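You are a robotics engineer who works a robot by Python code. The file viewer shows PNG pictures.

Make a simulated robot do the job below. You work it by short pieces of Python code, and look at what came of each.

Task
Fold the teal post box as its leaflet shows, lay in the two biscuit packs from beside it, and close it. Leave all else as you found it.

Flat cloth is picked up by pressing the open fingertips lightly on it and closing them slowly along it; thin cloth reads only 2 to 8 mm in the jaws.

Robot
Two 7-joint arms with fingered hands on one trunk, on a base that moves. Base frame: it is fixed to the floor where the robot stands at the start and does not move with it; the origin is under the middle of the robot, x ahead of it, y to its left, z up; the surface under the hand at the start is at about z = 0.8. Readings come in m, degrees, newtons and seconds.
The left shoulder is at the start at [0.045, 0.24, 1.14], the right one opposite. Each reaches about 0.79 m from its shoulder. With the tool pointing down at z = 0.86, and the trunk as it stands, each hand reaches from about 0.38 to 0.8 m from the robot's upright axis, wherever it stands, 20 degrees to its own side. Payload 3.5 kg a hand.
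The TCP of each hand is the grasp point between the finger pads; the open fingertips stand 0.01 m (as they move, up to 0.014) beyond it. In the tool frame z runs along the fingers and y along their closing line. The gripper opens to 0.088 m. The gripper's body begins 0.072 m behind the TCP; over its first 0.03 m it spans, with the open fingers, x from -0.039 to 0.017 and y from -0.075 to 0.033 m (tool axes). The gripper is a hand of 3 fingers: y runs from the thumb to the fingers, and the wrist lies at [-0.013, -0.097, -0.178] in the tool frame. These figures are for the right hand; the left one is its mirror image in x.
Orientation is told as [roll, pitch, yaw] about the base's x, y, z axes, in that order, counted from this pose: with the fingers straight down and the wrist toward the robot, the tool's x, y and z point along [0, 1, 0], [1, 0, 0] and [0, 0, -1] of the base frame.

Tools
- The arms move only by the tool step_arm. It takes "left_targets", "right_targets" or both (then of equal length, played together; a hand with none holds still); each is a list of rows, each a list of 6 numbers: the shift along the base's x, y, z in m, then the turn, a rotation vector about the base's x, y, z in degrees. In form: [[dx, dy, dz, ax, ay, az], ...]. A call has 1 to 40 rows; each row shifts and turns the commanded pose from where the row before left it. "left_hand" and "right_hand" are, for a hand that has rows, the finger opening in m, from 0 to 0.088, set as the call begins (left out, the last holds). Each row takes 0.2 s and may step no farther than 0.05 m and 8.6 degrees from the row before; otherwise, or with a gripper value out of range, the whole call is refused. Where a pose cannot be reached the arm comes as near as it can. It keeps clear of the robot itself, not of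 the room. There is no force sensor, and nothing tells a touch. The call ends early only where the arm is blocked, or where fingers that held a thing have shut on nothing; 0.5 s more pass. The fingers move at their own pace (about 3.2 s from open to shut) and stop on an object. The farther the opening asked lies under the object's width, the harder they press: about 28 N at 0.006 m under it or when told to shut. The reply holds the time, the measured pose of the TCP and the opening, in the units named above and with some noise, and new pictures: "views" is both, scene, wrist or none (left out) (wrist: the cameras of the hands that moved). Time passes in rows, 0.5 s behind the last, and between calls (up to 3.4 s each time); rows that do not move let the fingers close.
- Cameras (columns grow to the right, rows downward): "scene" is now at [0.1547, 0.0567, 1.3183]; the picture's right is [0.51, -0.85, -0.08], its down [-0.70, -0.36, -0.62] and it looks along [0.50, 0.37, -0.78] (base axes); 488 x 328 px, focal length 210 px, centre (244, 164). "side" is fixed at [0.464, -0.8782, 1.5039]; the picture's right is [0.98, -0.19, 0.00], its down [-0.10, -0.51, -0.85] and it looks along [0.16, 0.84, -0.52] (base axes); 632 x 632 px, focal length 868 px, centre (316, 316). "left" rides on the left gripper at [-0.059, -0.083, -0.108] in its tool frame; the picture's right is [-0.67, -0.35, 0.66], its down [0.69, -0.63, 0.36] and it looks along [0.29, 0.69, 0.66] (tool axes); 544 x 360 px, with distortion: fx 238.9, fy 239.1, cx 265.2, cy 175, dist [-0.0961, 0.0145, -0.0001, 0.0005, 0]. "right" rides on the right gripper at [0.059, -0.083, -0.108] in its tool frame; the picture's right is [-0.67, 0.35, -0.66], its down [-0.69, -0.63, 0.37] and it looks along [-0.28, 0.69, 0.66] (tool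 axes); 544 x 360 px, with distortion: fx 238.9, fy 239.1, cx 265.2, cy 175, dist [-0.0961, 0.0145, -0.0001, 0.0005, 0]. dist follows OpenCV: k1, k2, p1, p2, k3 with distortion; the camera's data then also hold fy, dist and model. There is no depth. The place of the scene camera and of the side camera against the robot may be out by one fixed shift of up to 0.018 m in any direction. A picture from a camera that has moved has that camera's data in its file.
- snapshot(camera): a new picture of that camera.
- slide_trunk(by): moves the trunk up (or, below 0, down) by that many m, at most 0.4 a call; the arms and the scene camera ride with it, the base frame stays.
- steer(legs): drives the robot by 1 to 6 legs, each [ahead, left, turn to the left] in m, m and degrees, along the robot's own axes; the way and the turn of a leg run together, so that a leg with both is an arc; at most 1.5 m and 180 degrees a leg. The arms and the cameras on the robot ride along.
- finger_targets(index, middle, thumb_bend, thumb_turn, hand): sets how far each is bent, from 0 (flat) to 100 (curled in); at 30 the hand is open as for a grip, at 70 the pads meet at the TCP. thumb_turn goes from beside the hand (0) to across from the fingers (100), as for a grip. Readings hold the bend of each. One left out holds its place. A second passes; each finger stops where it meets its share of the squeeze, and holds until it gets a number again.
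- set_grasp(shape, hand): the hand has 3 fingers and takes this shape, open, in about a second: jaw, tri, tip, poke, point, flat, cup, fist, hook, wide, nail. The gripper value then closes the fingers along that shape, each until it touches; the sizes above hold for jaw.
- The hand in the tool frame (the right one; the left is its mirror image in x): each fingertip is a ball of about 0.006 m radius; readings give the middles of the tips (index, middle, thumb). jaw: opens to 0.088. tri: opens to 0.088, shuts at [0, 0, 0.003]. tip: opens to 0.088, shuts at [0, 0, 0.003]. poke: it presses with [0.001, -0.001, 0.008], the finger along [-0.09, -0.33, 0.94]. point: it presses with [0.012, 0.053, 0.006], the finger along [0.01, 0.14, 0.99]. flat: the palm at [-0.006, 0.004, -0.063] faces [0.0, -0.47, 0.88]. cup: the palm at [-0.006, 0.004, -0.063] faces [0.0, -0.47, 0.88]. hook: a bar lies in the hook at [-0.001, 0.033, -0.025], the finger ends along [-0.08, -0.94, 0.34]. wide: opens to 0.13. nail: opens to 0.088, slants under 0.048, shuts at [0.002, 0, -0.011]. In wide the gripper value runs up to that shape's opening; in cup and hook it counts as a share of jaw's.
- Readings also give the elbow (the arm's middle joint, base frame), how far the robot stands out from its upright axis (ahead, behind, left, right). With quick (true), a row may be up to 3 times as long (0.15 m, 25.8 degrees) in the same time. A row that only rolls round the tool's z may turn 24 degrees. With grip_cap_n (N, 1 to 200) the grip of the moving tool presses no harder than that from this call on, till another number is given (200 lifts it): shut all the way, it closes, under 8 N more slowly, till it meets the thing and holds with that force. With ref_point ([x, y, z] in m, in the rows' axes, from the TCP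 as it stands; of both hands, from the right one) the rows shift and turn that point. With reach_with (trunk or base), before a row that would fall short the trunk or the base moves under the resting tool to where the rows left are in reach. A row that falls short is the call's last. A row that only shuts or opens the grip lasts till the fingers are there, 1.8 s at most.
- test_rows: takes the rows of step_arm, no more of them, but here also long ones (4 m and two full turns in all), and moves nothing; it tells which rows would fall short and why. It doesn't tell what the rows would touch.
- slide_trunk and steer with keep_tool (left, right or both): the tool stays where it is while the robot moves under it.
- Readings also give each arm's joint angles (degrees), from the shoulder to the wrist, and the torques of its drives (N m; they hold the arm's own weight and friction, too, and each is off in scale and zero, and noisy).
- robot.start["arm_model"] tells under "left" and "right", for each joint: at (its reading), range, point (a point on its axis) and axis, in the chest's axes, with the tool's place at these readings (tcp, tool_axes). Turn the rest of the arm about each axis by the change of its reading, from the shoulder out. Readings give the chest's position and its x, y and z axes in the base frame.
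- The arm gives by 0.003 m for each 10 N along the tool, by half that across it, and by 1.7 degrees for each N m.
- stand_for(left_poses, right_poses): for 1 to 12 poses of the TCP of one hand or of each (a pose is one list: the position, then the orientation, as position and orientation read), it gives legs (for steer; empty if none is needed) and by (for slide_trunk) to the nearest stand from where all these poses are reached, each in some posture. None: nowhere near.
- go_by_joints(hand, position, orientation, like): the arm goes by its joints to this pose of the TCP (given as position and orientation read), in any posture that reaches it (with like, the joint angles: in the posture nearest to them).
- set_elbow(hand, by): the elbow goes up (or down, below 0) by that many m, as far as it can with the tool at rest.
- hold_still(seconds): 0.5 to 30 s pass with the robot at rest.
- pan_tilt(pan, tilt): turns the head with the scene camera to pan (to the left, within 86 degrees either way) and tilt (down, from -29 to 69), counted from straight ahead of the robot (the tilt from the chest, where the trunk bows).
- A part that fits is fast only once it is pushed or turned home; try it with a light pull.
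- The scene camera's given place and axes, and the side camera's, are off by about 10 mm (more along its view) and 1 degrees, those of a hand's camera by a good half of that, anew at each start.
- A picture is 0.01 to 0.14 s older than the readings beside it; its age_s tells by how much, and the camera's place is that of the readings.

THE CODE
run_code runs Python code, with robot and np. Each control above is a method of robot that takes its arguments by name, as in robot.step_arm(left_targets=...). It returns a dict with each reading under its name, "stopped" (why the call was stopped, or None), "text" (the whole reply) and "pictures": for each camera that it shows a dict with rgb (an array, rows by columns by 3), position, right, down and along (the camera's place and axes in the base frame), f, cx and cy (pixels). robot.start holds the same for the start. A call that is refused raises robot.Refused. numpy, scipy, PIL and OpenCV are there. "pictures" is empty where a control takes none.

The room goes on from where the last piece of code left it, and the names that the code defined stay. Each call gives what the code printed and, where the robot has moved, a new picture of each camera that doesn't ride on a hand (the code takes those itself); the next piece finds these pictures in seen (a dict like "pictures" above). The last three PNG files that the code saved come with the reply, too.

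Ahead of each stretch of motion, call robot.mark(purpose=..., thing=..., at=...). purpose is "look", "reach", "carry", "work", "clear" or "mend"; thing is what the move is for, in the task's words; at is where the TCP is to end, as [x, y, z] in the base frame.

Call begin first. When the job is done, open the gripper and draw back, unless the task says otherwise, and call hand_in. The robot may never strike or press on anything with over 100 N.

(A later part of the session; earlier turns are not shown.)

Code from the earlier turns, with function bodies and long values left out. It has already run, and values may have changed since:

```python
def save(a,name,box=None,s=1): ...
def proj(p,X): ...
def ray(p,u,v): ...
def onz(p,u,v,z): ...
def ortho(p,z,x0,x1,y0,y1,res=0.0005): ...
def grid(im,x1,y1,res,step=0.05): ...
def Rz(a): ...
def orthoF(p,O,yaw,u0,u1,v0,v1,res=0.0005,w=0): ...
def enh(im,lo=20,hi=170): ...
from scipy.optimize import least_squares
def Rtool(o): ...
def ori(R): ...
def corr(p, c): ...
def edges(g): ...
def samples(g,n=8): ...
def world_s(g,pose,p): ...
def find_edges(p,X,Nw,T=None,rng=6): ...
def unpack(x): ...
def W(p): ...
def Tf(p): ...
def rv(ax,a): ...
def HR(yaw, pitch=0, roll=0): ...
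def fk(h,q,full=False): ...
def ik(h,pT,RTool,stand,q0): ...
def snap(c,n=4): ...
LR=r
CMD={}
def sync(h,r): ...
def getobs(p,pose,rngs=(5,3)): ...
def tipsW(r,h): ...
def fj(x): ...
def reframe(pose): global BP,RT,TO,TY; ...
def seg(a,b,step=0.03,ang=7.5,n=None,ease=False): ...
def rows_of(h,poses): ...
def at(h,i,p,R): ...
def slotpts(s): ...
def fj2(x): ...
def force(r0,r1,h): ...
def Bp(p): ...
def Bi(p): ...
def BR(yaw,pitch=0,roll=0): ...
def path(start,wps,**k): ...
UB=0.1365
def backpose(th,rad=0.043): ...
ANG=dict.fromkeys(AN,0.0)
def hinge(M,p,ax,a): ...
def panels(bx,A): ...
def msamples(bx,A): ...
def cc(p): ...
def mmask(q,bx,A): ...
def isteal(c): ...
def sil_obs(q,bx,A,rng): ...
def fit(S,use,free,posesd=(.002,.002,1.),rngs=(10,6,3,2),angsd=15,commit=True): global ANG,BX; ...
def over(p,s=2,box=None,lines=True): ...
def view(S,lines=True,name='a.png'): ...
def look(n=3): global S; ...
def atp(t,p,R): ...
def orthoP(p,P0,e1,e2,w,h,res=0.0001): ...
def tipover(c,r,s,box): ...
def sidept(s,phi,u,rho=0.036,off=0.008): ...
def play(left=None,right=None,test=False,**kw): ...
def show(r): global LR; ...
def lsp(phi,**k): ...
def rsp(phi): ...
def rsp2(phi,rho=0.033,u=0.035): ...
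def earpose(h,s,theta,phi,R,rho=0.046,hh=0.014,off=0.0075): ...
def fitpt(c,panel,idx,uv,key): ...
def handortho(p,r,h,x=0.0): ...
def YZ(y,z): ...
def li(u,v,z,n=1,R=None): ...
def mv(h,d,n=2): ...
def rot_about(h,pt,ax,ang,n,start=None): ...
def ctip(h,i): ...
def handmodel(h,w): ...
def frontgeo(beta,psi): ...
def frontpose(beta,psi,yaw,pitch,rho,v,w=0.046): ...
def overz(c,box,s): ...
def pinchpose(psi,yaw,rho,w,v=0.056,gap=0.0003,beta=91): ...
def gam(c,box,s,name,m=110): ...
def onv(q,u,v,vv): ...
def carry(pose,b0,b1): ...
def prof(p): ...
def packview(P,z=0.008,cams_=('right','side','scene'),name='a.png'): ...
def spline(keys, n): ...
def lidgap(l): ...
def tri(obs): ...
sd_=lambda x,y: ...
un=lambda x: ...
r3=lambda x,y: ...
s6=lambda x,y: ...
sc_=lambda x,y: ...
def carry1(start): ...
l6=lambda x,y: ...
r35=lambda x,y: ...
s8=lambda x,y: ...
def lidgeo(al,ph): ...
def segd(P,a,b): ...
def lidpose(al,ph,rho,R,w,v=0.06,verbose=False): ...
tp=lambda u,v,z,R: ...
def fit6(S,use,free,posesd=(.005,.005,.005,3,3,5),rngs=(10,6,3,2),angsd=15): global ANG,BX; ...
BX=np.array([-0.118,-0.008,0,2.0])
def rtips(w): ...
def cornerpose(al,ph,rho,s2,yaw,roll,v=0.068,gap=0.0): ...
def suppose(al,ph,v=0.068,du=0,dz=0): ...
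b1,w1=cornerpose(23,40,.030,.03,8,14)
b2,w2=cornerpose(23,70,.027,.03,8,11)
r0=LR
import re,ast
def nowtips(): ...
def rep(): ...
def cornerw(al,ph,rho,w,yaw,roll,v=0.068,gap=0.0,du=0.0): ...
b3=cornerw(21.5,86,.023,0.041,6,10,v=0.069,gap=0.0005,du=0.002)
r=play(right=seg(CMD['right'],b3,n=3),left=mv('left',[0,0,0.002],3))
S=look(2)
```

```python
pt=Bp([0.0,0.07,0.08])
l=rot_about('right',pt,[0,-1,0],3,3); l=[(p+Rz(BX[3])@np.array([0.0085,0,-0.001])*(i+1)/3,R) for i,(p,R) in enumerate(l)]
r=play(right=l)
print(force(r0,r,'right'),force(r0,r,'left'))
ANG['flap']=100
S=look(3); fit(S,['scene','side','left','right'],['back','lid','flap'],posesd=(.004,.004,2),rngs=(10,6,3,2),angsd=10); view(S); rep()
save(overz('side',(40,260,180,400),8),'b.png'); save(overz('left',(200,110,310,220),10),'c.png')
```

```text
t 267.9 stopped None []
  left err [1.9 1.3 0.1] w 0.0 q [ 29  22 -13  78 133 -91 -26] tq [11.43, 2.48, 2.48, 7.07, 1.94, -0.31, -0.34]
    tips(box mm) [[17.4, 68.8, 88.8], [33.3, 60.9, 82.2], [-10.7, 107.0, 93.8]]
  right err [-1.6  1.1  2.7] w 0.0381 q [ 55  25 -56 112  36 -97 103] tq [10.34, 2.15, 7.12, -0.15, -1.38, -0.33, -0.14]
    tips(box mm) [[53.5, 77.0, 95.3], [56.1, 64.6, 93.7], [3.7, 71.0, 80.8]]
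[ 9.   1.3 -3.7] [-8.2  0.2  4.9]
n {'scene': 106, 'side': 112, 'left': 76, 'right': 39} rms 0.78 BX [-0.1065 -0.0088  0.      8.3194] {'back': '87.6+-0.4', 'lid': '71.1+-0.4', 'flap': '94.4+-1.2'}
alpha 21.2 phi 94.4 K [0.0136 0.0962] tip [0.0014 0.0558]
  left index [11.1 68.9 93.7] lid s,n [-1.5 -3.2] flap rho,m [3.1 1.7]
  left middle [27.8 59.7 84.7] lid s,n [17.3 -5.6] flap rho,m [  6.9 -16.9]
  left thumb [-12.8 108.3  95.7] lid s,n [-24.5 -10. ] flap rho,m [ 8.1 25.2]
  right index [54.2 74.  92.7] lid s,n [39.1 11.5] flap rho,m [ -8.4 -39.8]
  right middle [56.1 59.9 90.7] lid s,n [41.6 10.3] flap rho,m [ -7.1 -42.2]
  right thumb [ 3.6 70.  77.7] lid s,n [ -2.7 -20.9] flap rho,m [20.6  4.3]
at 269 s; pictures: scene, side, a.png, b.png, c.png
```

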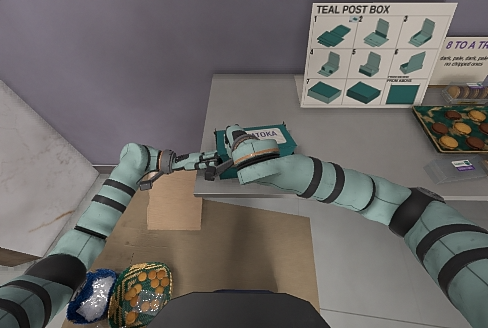

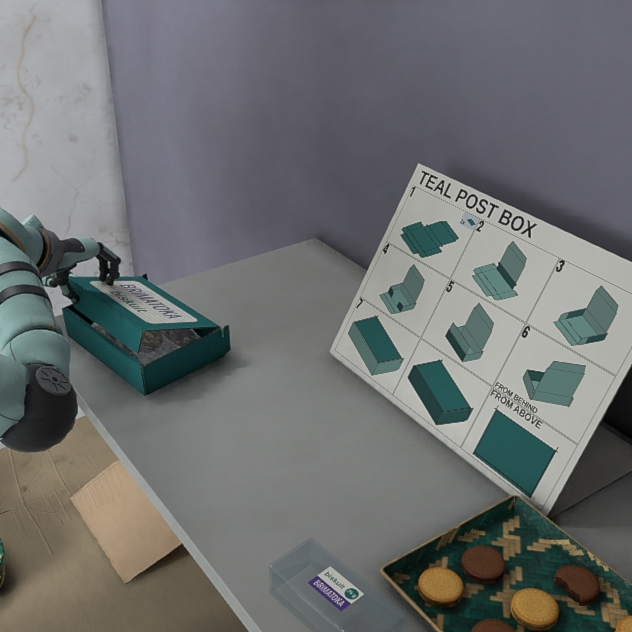

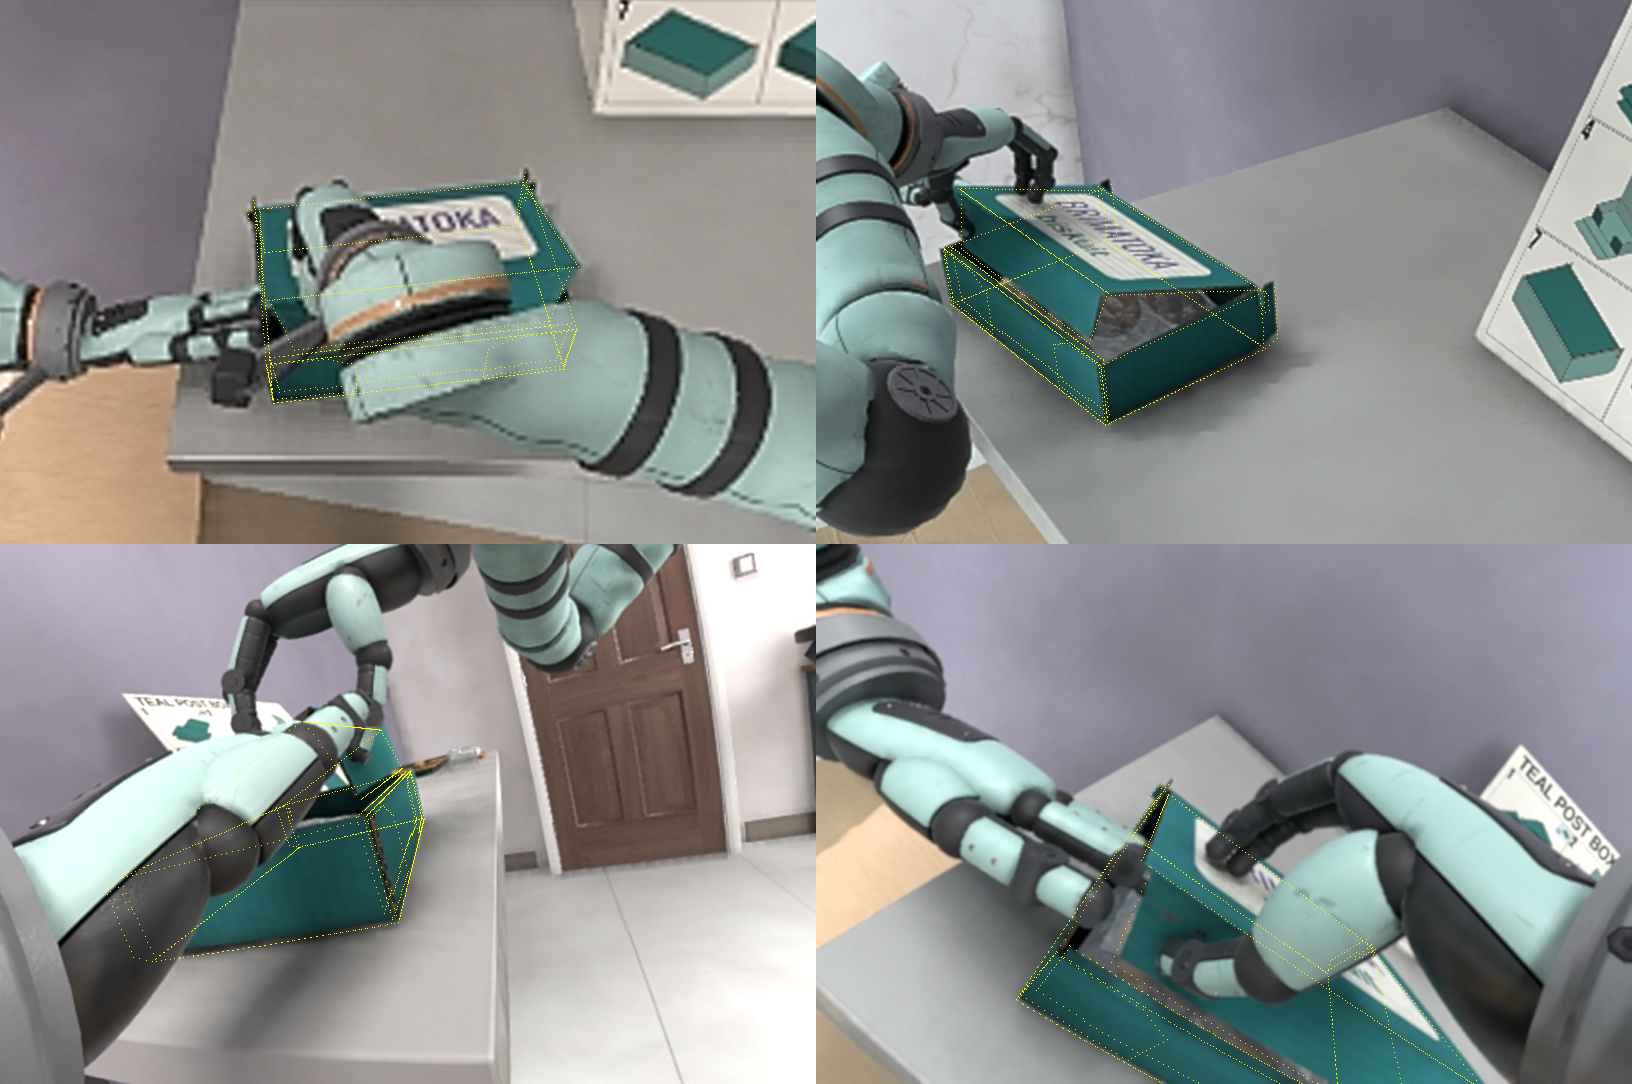

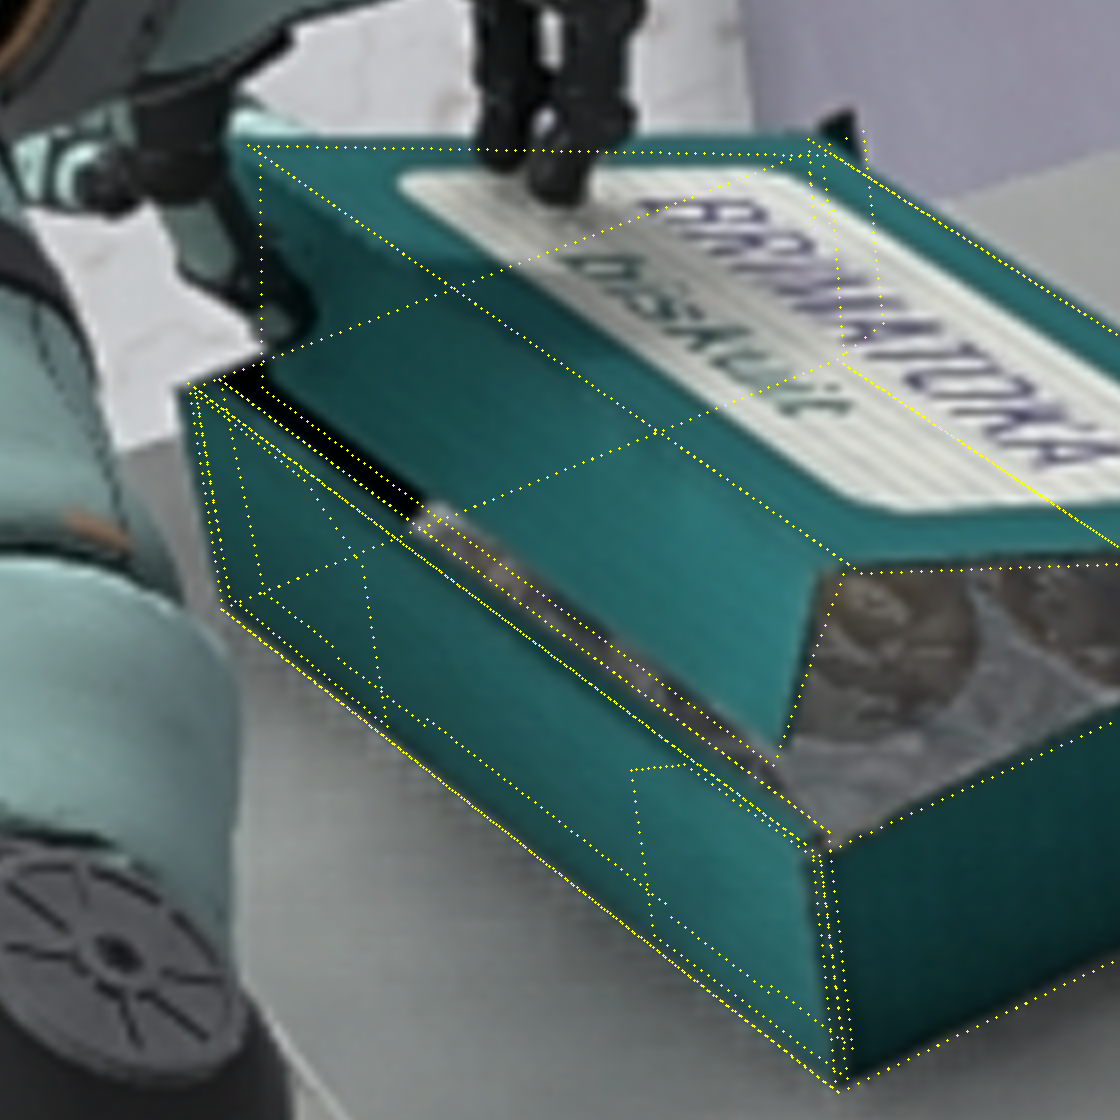

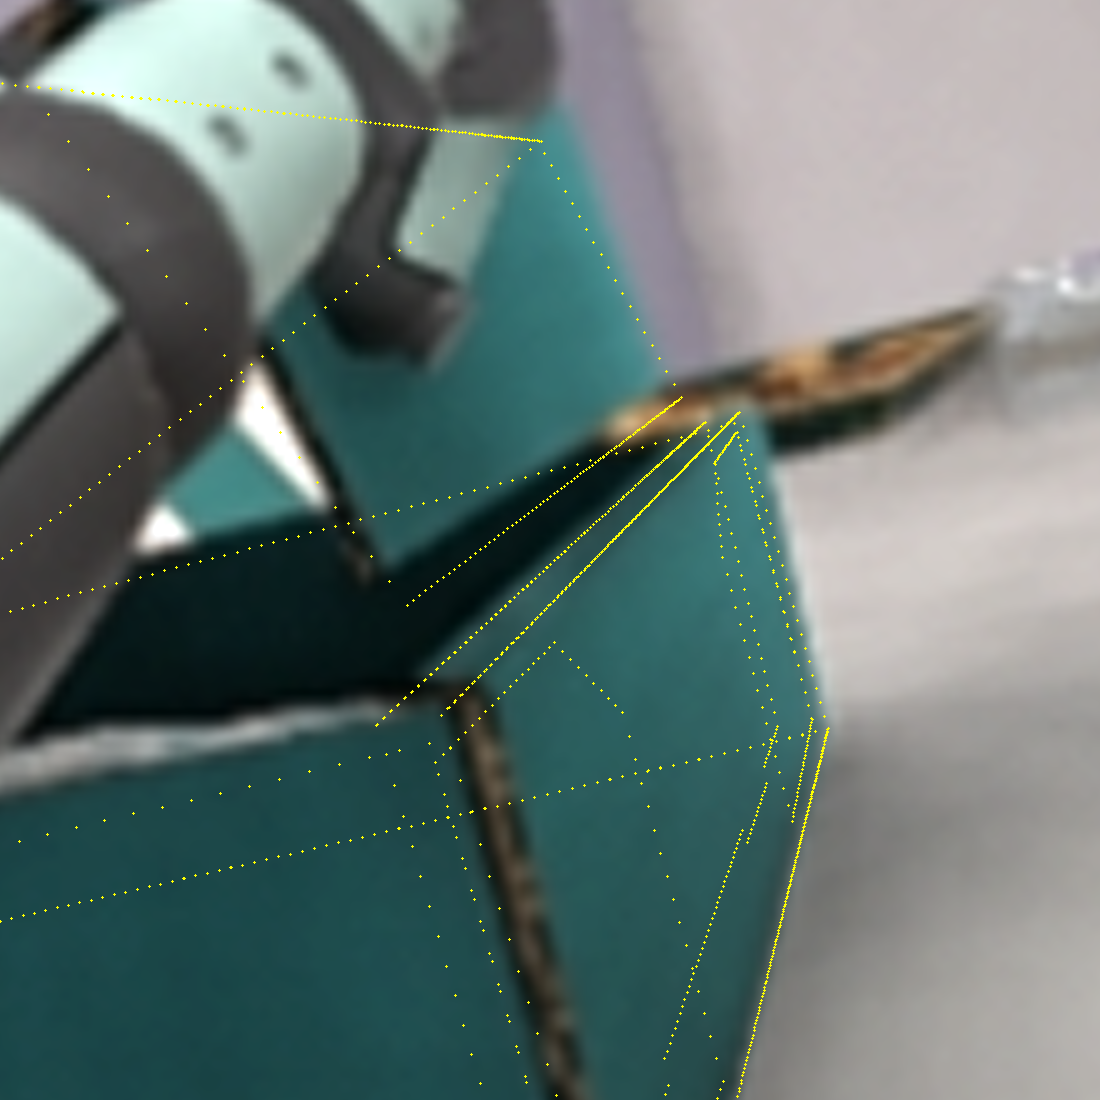

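```python
BX=np.r_[BX[:2],0.0015,BX[3],0.8,-1.5]; ANG['flap']=100; ANG['back']=89; ANG['lid']=69
S=look(6); fit6(S,['scene','side','left','right'],['back','lid','flap'],posesd=(.003,.003,.003,2,2,3),rngs=(6,4,3,2),angsd=6)
Hh=np.array([UB+0.048*np.cos(np.radians(ANG['back'])),0.00075+0.048]); rep()
save(overz('side',(40,260,180,400),8),'b.png'); save(overz('left',(200,110,310,220),10),'c.png'); gam('right',(130,150,360,350),6,'a.png',200)
```

```text
{'scene': 105, 'side': 107, 'left': 89, 'right': 38} 0.72 [-0.1064, -0.0085, 0.0015, 8.4421, 0.2222, -1.7859] {'back': np.float64(91.2), 'lid': np.float64(66.7), 'flap': np.float64(104.8)}
alpha 22.1 phi 104.8 K [0.0141 0.098 ] tip [0.0087 0.0562]
  left index [11.1 68.6 92.2] lid s,n [-0.6 -6.6] flap rho,m [6.2 2.3]
  left middle [27.8 59.4 83.2] lid s,n [18.2 -8.6] flap rho,m [ 13.  -15.4]
  left thumb [-12.7 108.   94.2] lid s,n [-23.4 -13.7] flap rho,m [ 7.2 26.1]
  right index [54.2 73.6 91.2] lid s,n [39.7  8.7] flap rho,m [  1.7 -40.6]
  right middle [56.1 59.5 89.2] lid s,n [42.2  7.6] flap rho,m [  3.4 -42.7]
  right thumb [ 3.6 69.7 76.2] lid s,n [ -1.6 -24.2] flap rho,m [23.   7.7]
at 269 s; pictures: scene, side, b.png, c.png, a.png
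```

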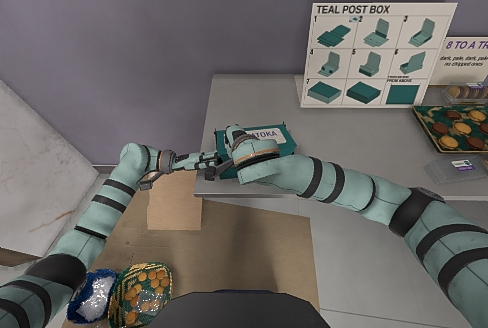

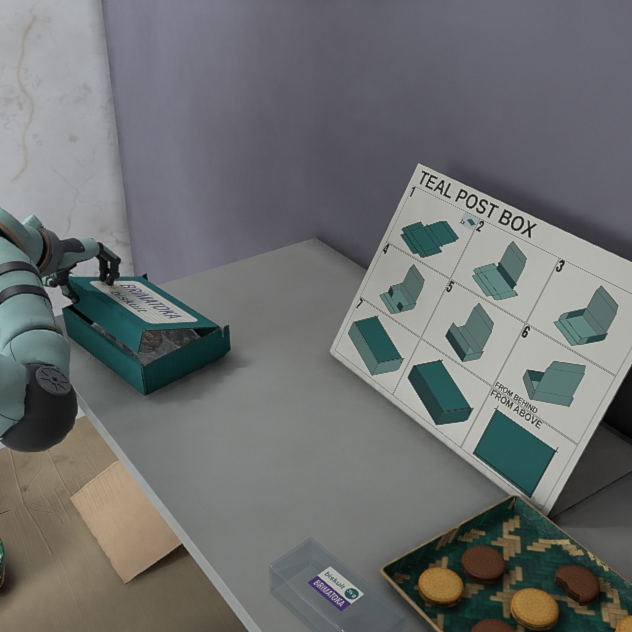

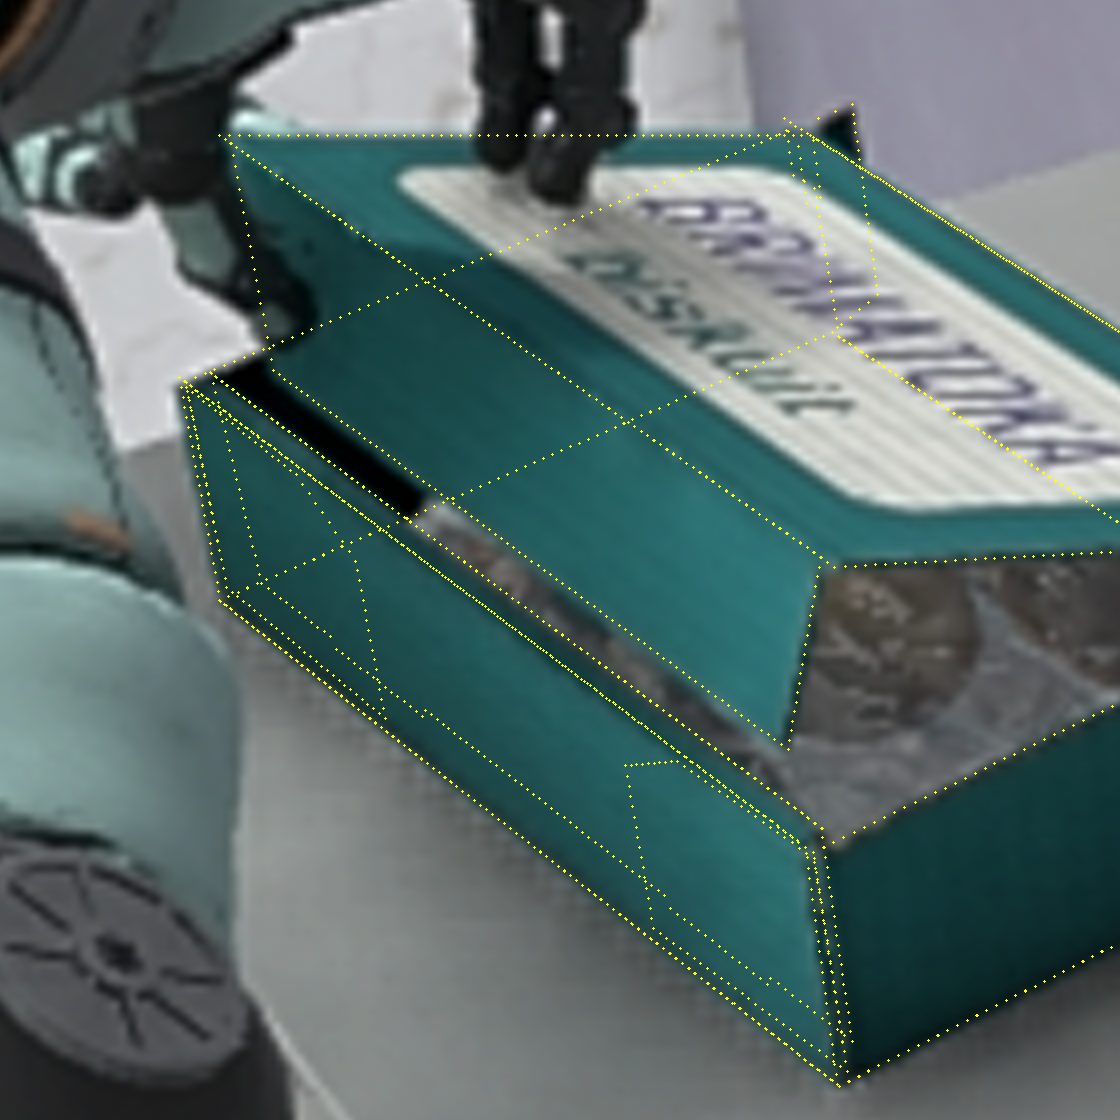

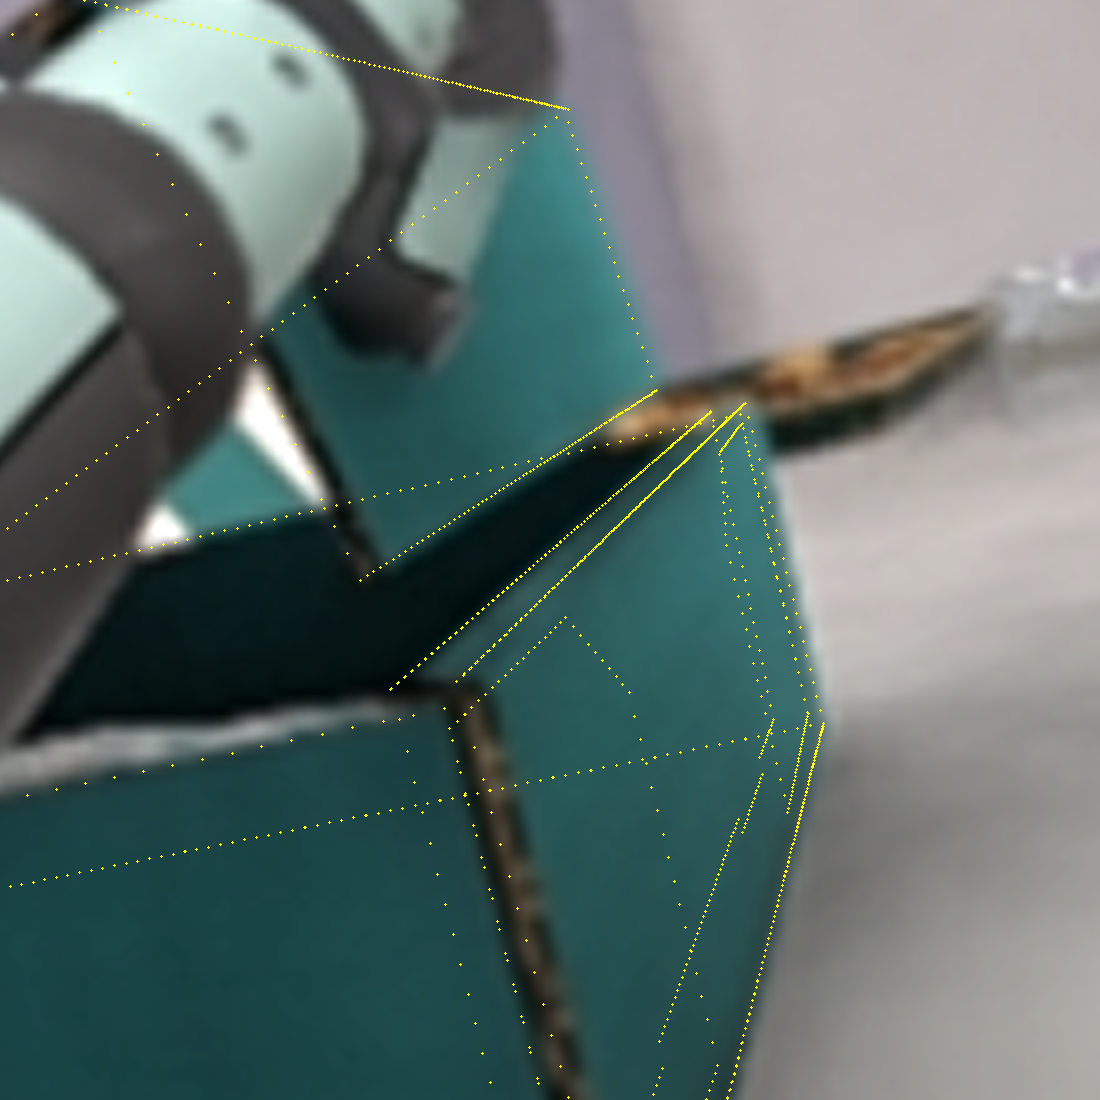

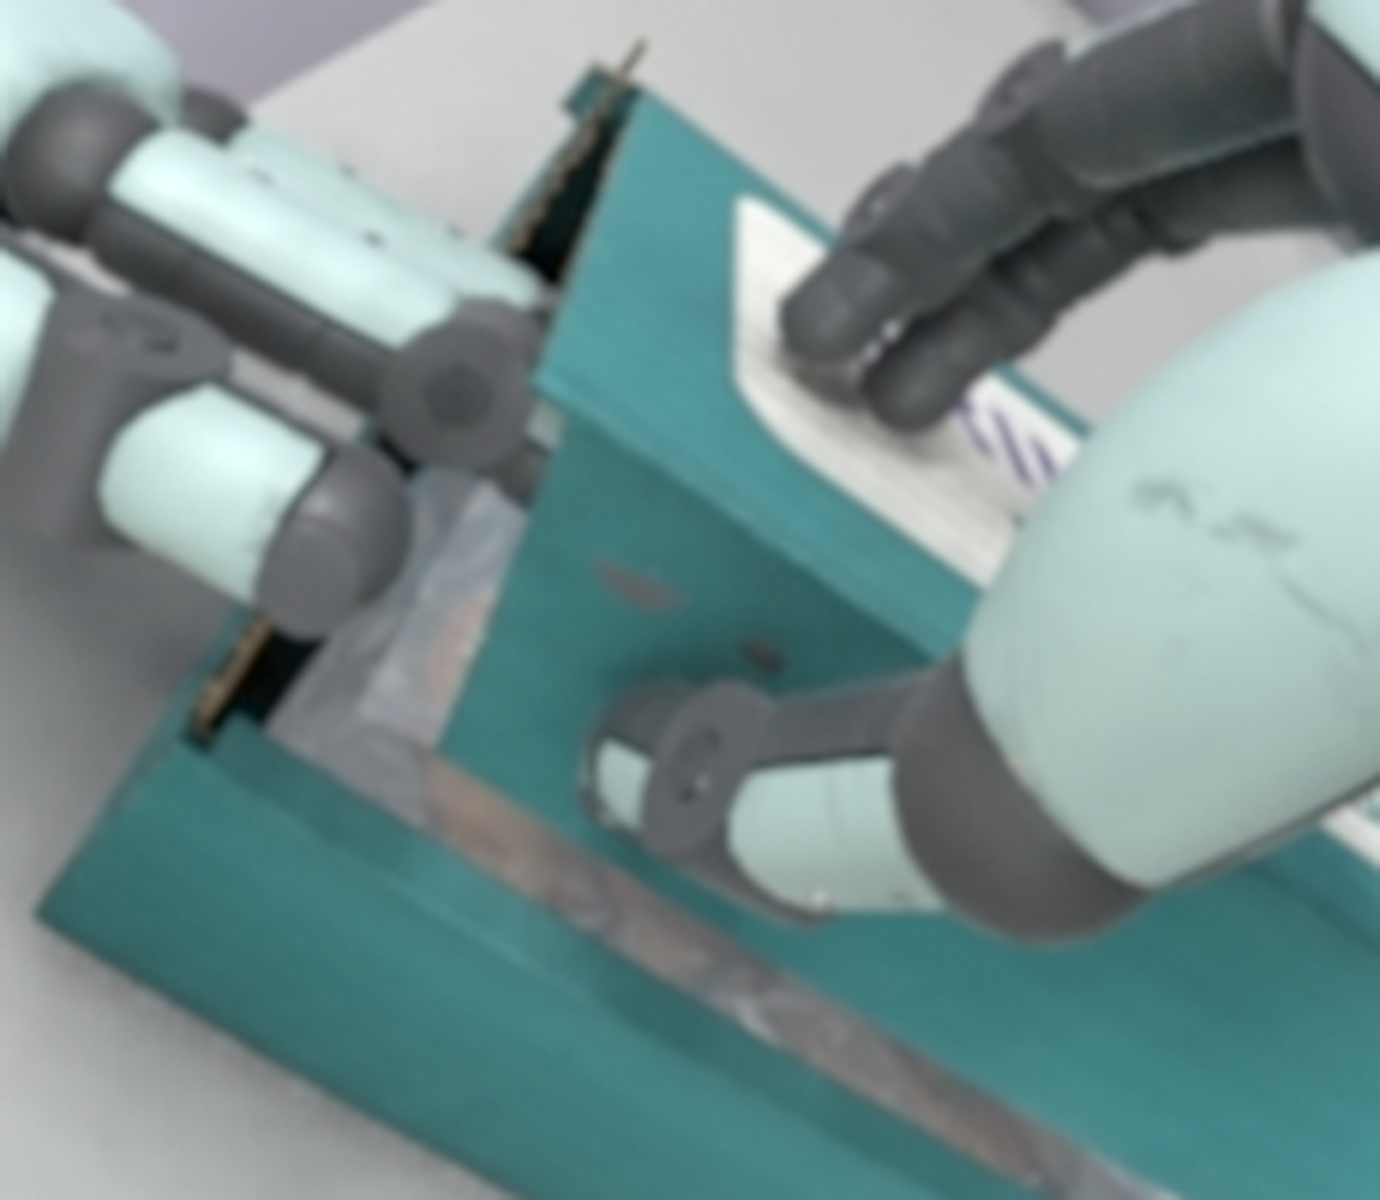

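```python
BX6=BX.copy(); BX=np.array([BX6[0],BX6[1],0,BX6[3]])
hp=Bp([0.135,0.07,0.053])
Lp=rot_about('left',hp,[0,-1,0],7.5,3); Rp=rot_about('right',hp,[0,-1,0],7.5,3)
T2=rtips(0.039)[2]
Rp=[((p+R@T2)-Q@R@T2,Q@R) for i,(p,R) in enumerate(Rp) for Q in [rv(Rz(BX[3])@np.array([0,1.,0]),2.5*(i+1)/3)]]
robot.mark(purpose='work',thing='lid and tuck flap (into the box)',at=W(Rp[-1][0]).tolist())
r=play(left=Lp,right=Rp)
print(force(r0,r,'right'),force(r0,r,'left'))
BX=BX6.copy(); ANG['lid']+=7
S=look(3); fit6(S,['scene','side','left','right'],['back','lid','flap'],posesd=(.003,.003,.002,2,2,3),rngs=(6,4,3,2),angsd=4); rep(); view(S)
save(overz('side',(40,260,180,400),8),'b.png')
```

```text
t 270.1 stopped None []
  left err [1.2 0.1 1. ] w 0.0804 q [ 28  20 -11  77 130 -91 -34] tq [11.08, 1.54, 1.96, 7.27, 2.0, -0.56, -0.45]
    tips(box mm) [[10.3, 67.8, 74.0], [28.3, 58.4, 69.0], [-13.8, 107.3, 75.2]]
  right err [-0.7  0.4  3.9] w 0.0386 q [ 52  26 -60 113  26 -92 104] tq [9.66, 1.58, 6.38, -1.18, -0.6, -0.46, -0.1]
    tips(box mm) [[49.8, 73.2, 83.8], [51.8, 60.6, 82.4], [0.5, 70.3, 64.0]]
[ 8.3  1.2 -6.8] [-9.5 -1.2  4.9]
{'scene': 116, 'side': 103, 'left': 92, 'right': 35} 0.72 [-0.1083, -0.0078, 0.0016, 8.7094, 0.2867, -0.1989] {'back': np.float64(91.5), 'lid': np.float64(74.0), 'flap': np.float64(106.2)}
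alpha 14.5 phi 106.2 K [0.0087 0.0815] tip [0.0099 0.0393]
  left index [ 8.7 68.  74.1] lid s,n [ 1.9 -7.2] flap rho,m [7.4 0.2]
  left middle [26.2 58.2 69.1] lid s,n [20.1 -7.6] flap rho,m [ 12.9 -17.2]
  left thumb [-14.9 107.6  74.1] lid s,n [-20.9 -13.1] flap rho,m [ 6.7 23.8]
  right index [52.7 72.3 78.1] lid s,n [43.5  7.7] flap rho,m [  4.7 -43.9]
  right middle [54.5 58.2 77.1] lid s,n [45.5  7.2] flap rho,m [  5.7 -45.7]
  right thumb [ 4.  69.8 59.1] lid s,n [  1.  -22.9] flap rho,m [22.3  5.4]
at 271 s; pictures: scene, side, a.png, b.png
```

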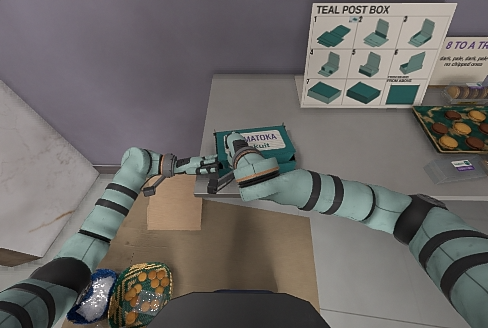

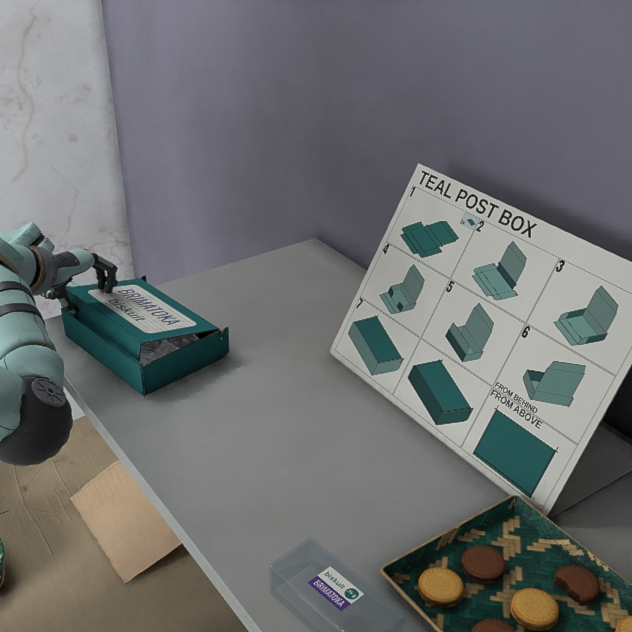

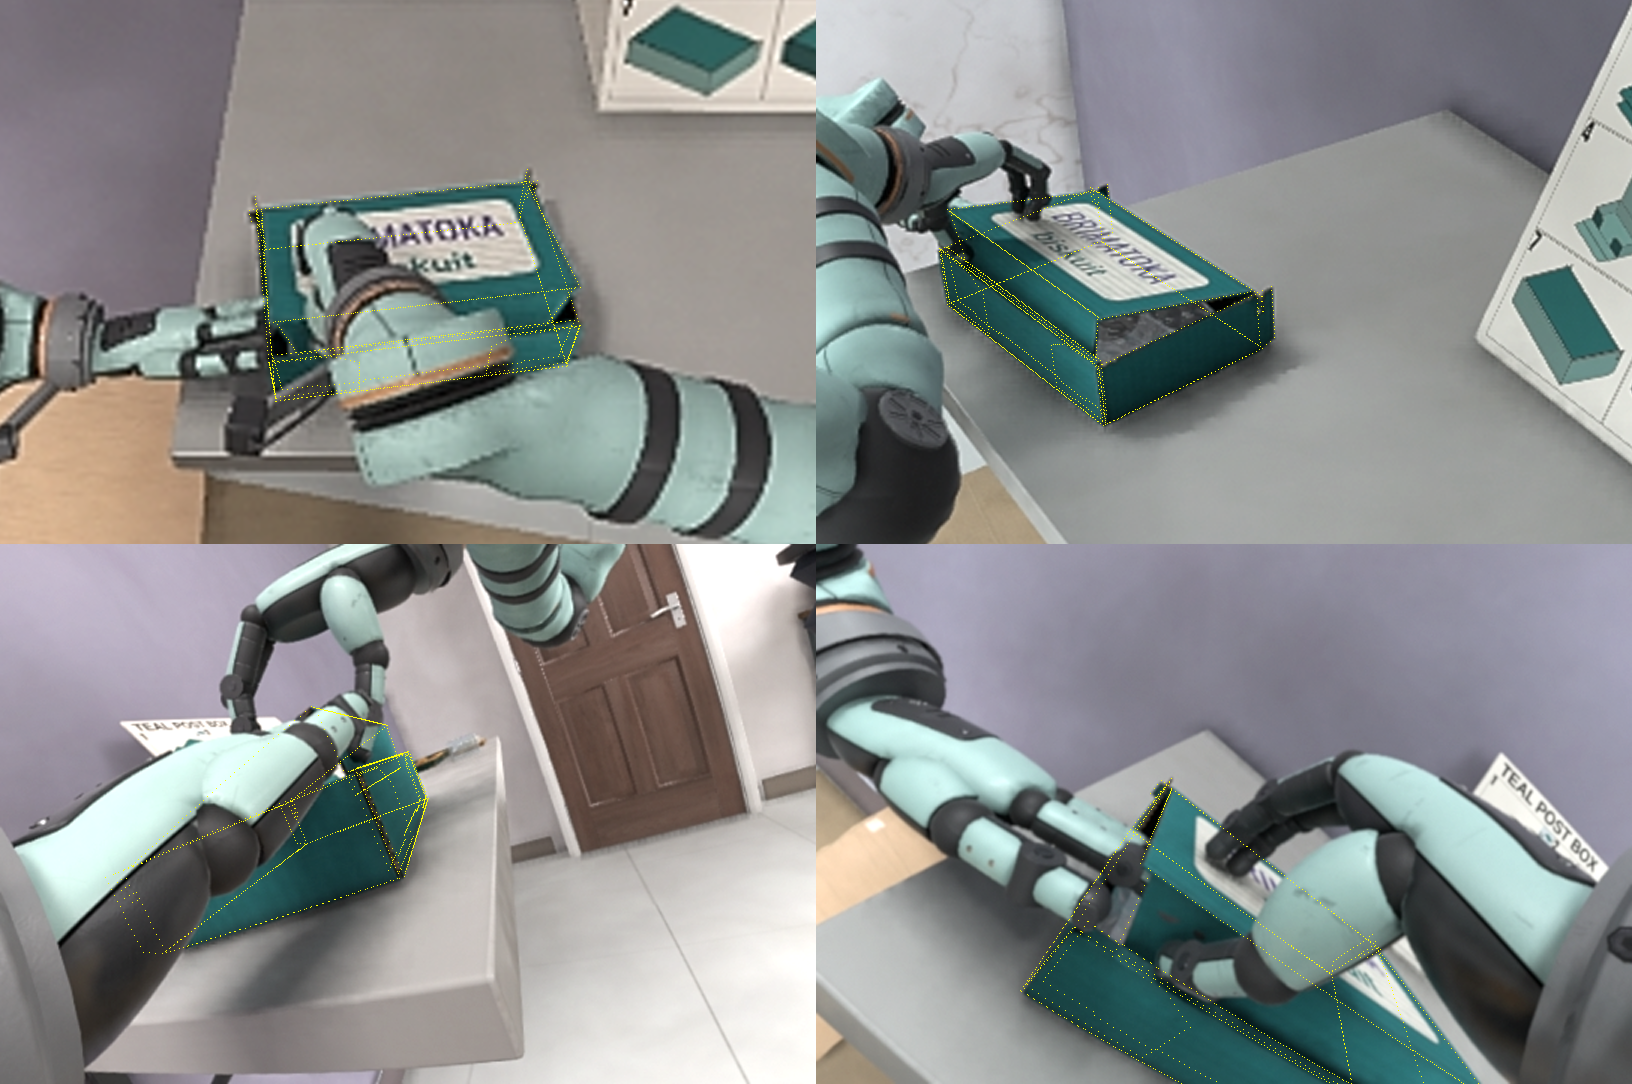

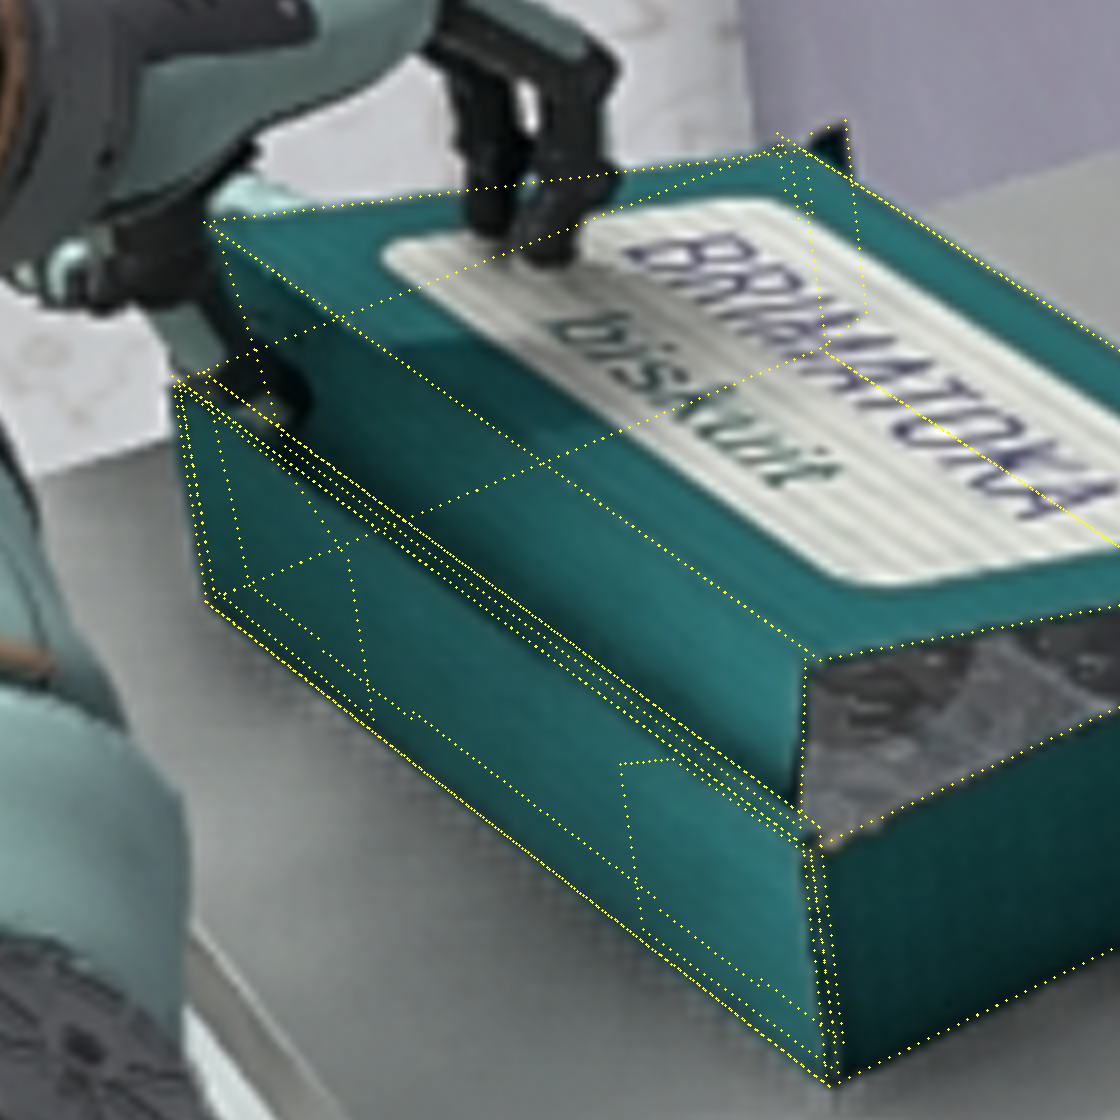

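```python
BX=np.array([BX[0],BX[1],0,BX[3]])
c=CMD['right']; f0=c[0]+c[1]@rtips(0.040)[1]; print(Bi(f0))
R1=BR(2,6,7); Rs=seg(c,(c[0],R1),n=4); W1=0.066
Rp=[(f0+[0,0,-0.003*min(1,(i+1)/2)]-R@rtips(0.040+(W1-0.040)*min(1,(i+1)/3.5))[1],R) for i,(p,R) in enumerate(Rs)]
c=CMD['left']; la=(c[0]+Rz(BX[3])@np.array([0.008,0,-0.004]),c[1]); lb=(la[0]+[-0.003,0.07,0.003],c[1])
Lp=path(c,[(*la,3),(*la,1),(*lb,3)])
robot.mark(purpose='clear',thing='tuck flap of the lid',at=W(lb[0]).tolist())
r=play(left=Lp,right=Rp,right_hand=W1)
ANG['flap']=98
S=look(3); fit(S,['scene','side','left','right'],['back','lid','flap'],posesd=(.004,.004,2),rngs=(8,4,3,2),angsd=4); rep(); view(S)
```

```text
[0.05701204 0.05807173 0.07938182]
t 272.5 stopped None []
  left err [ 0.5 -0.2  2.4] w 0.0 q [  28   27   -8   71  140 -100  -36] tq [11.14, 4.68, 2.87, 3.87, 0.59, 0.29, 0.1]
    tips(box mm) [[24.9, 136.0, 75.2], [43.2, 125.5, 71.1], [1.6, 176.3, 75.5]]
  right err [0.7 0.9 2.2] w 0.0657 q [  57   24  -54  110   51 -104  101] tq [11.19, -0.09, 5.85, 2.88, -0.06, 0.03, -0.06]
    tips(box mm) [[57.3, 73.4, 80.5], [60.2, 58.8, 79.6], [-19.9, 65.2, 73.0]]
n {'scene': 103, 'side': 74, 'left': 140, 'right': 74} rms 0.76 BX [-0.124   0.0113  0.      3.4329] {'back': '88.2+-0.3', 'lid': '76.5+-0.3', 'flap': '95.8+-0.8'}
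alpha 15.3 phi 95.8 K [0.0091 0.0833] tip [0.0022 0.0417]
  left index [ 25.7 119.1  73.7] lid s,n [18.5 -4.8] flap rho,m [  6.7 -17.9]
  left middle [ 44.  111.   67.7] lid s,n [37.7 -5.8] flap rho,m [  9.6 -37. ]
  left thumb [ -0.5 155.9  75.7] lid s,n [-7.3 -9.8] flap rho,m [9.  8.3]
  right index [65.3 57.7 78.7] lid s,n [55.4 10.4] flap rho,m [ -4.8 -56.1]
  right middle [66.1 43.9 75.7] lid s,n [57.   7.8] flap rho,m [ -2.  -57.5]
  right thumb [-12.6  43.2  70.7] lid s,n [-17.6 -17.8] flap rho,m [15.9 19.3]
at 273 s; pictures: scene, side, a.png
```

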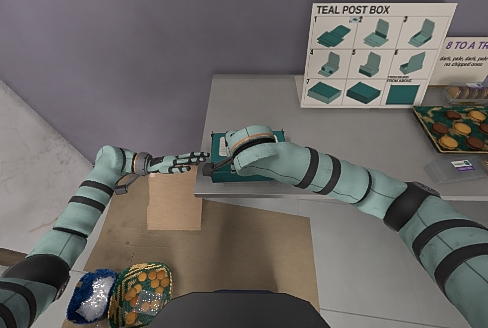

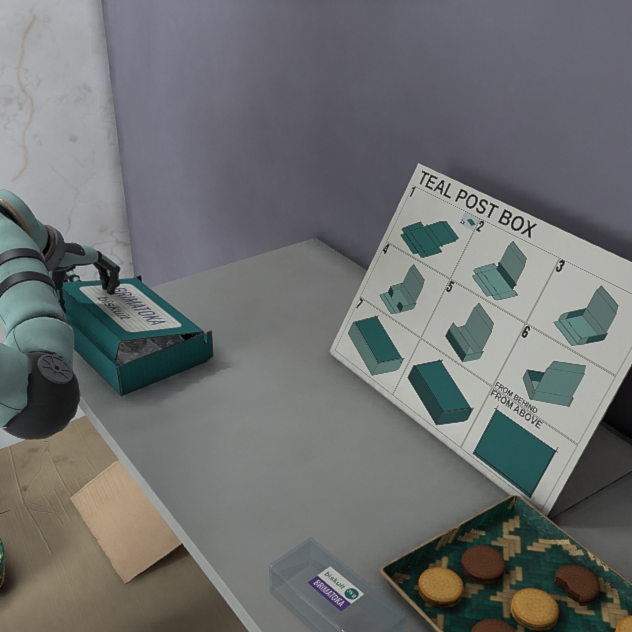

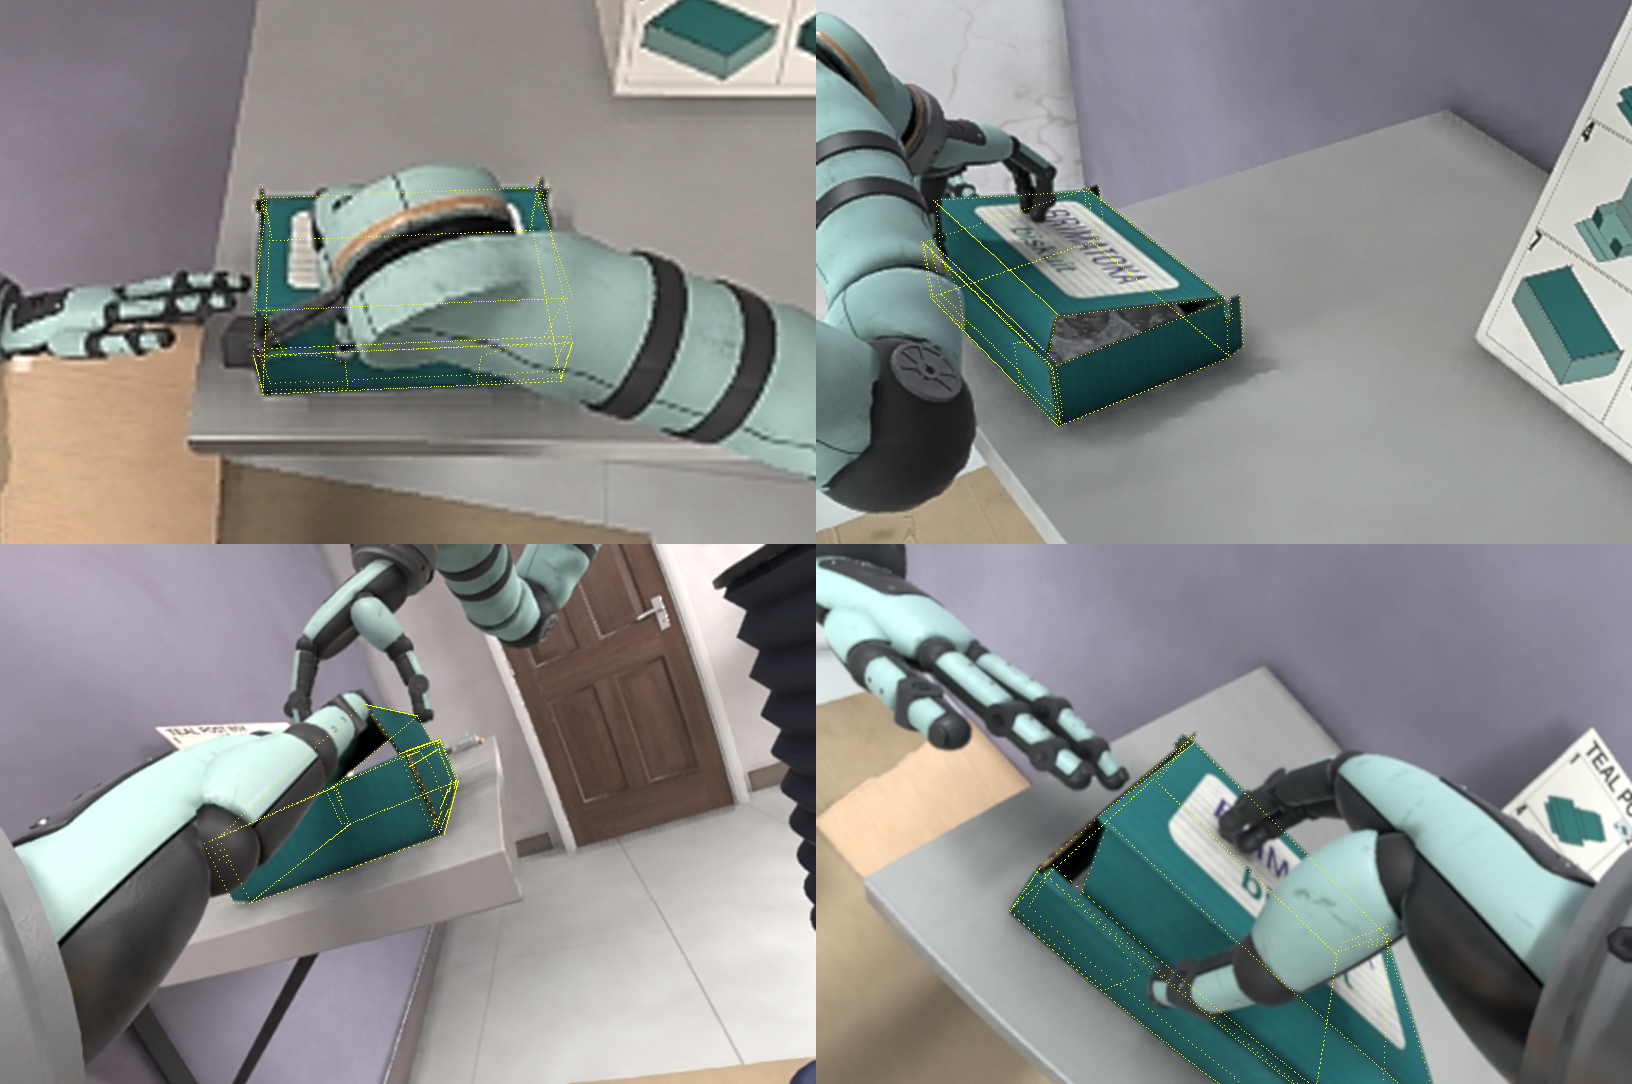

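```python
c=CMD['right']; fm=rtips(W1)[1]; R2=BR(6,4,4)
e=(Bp([0.0625,0.043,0.0555])-R2@fm,R2)
robot.mark(purpose='work',thing='lid of the post box',at=W(e[0]).tolist())
r0=LR
r=play(right=seg(c,e,n=4),left=mv('left',[0,0.02,0],4))
print(force(r0,r,'right'))
ANG['lid']=90; ANG['flap']=87
S=look(3); fit(S,['scene','side','left','right'],['back','lid'],posesd=(.004,.004,2),rngs=(8,4,3,2),angsd=4); rep(); view(S,False)
save(overz('side',(40,260,230,400),7),'b.png')
```

```text
t 274.3 stopped None []
  left err [-1.3  0.8  0.2] w 0.0 q [  28   29   -8   70  143 -102  -37] tq [10.93, 5.47, 2.86, 3.75, 0.7, 0.21, 0.0]
    tips(box mm) [[24.5, 139.2, 70.0], [41.9, 130.3, 64.7], [-1.9, 176.7, 73.3]]
  right err [0.2 0.  1.1] w 0.0647 q [  56   22  -56  107   50 -107  102] tq [11.97, 0.57, 6.37, 3.07, -0.36, 0.03, -0.09]
    tips(box mm) [[61.3, 57.4, 57.7], [62.9, 42.6, 57.3], [-15.4, 43.6, 53.1]]
[ 1.  -0.   1.3]
n {'scene': 94, 'side': 87, 'left': 166, 'right': 75} rms 0.75 BX [-0.1251  0.0112  0.      3.3761] {'back': '88.2+-0.3', 'lid': '90.9+-0.3'}
alpha 0.9 phi 87.0 K [0.0045 0.0508] tip [0.0016 0.0087]
  left index [ 26.7 139.3  70.7] lid s,n [21.9 20.2] flap rho,m [-21.4 -20.8]
  left middle [ 43.3 129.9  63.7] lid s,n [38.5 13.5] flap rho,m [-15.5 -37.8]
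  left thumb [  0.4 176.   75.7] lid s,n [-4.5 24.8] flap rho,m [-24.6   5.8]
  right index [63.6 56.9 57.7] lid s,n [59.   7.8] flap rho,m [-10.9 -58.5]
  right middle [63.6 43.5 56.7] lid s,n [59.   6.8] flap rho,m [ -9.9 -58.6]
  right thumb [-14.2  44.6  52.7] lid s,n [-18.7   1.6] flap rho,m [-0.6 18.8]
at 274 s; pictures: scene, side, a.png, b.png
```

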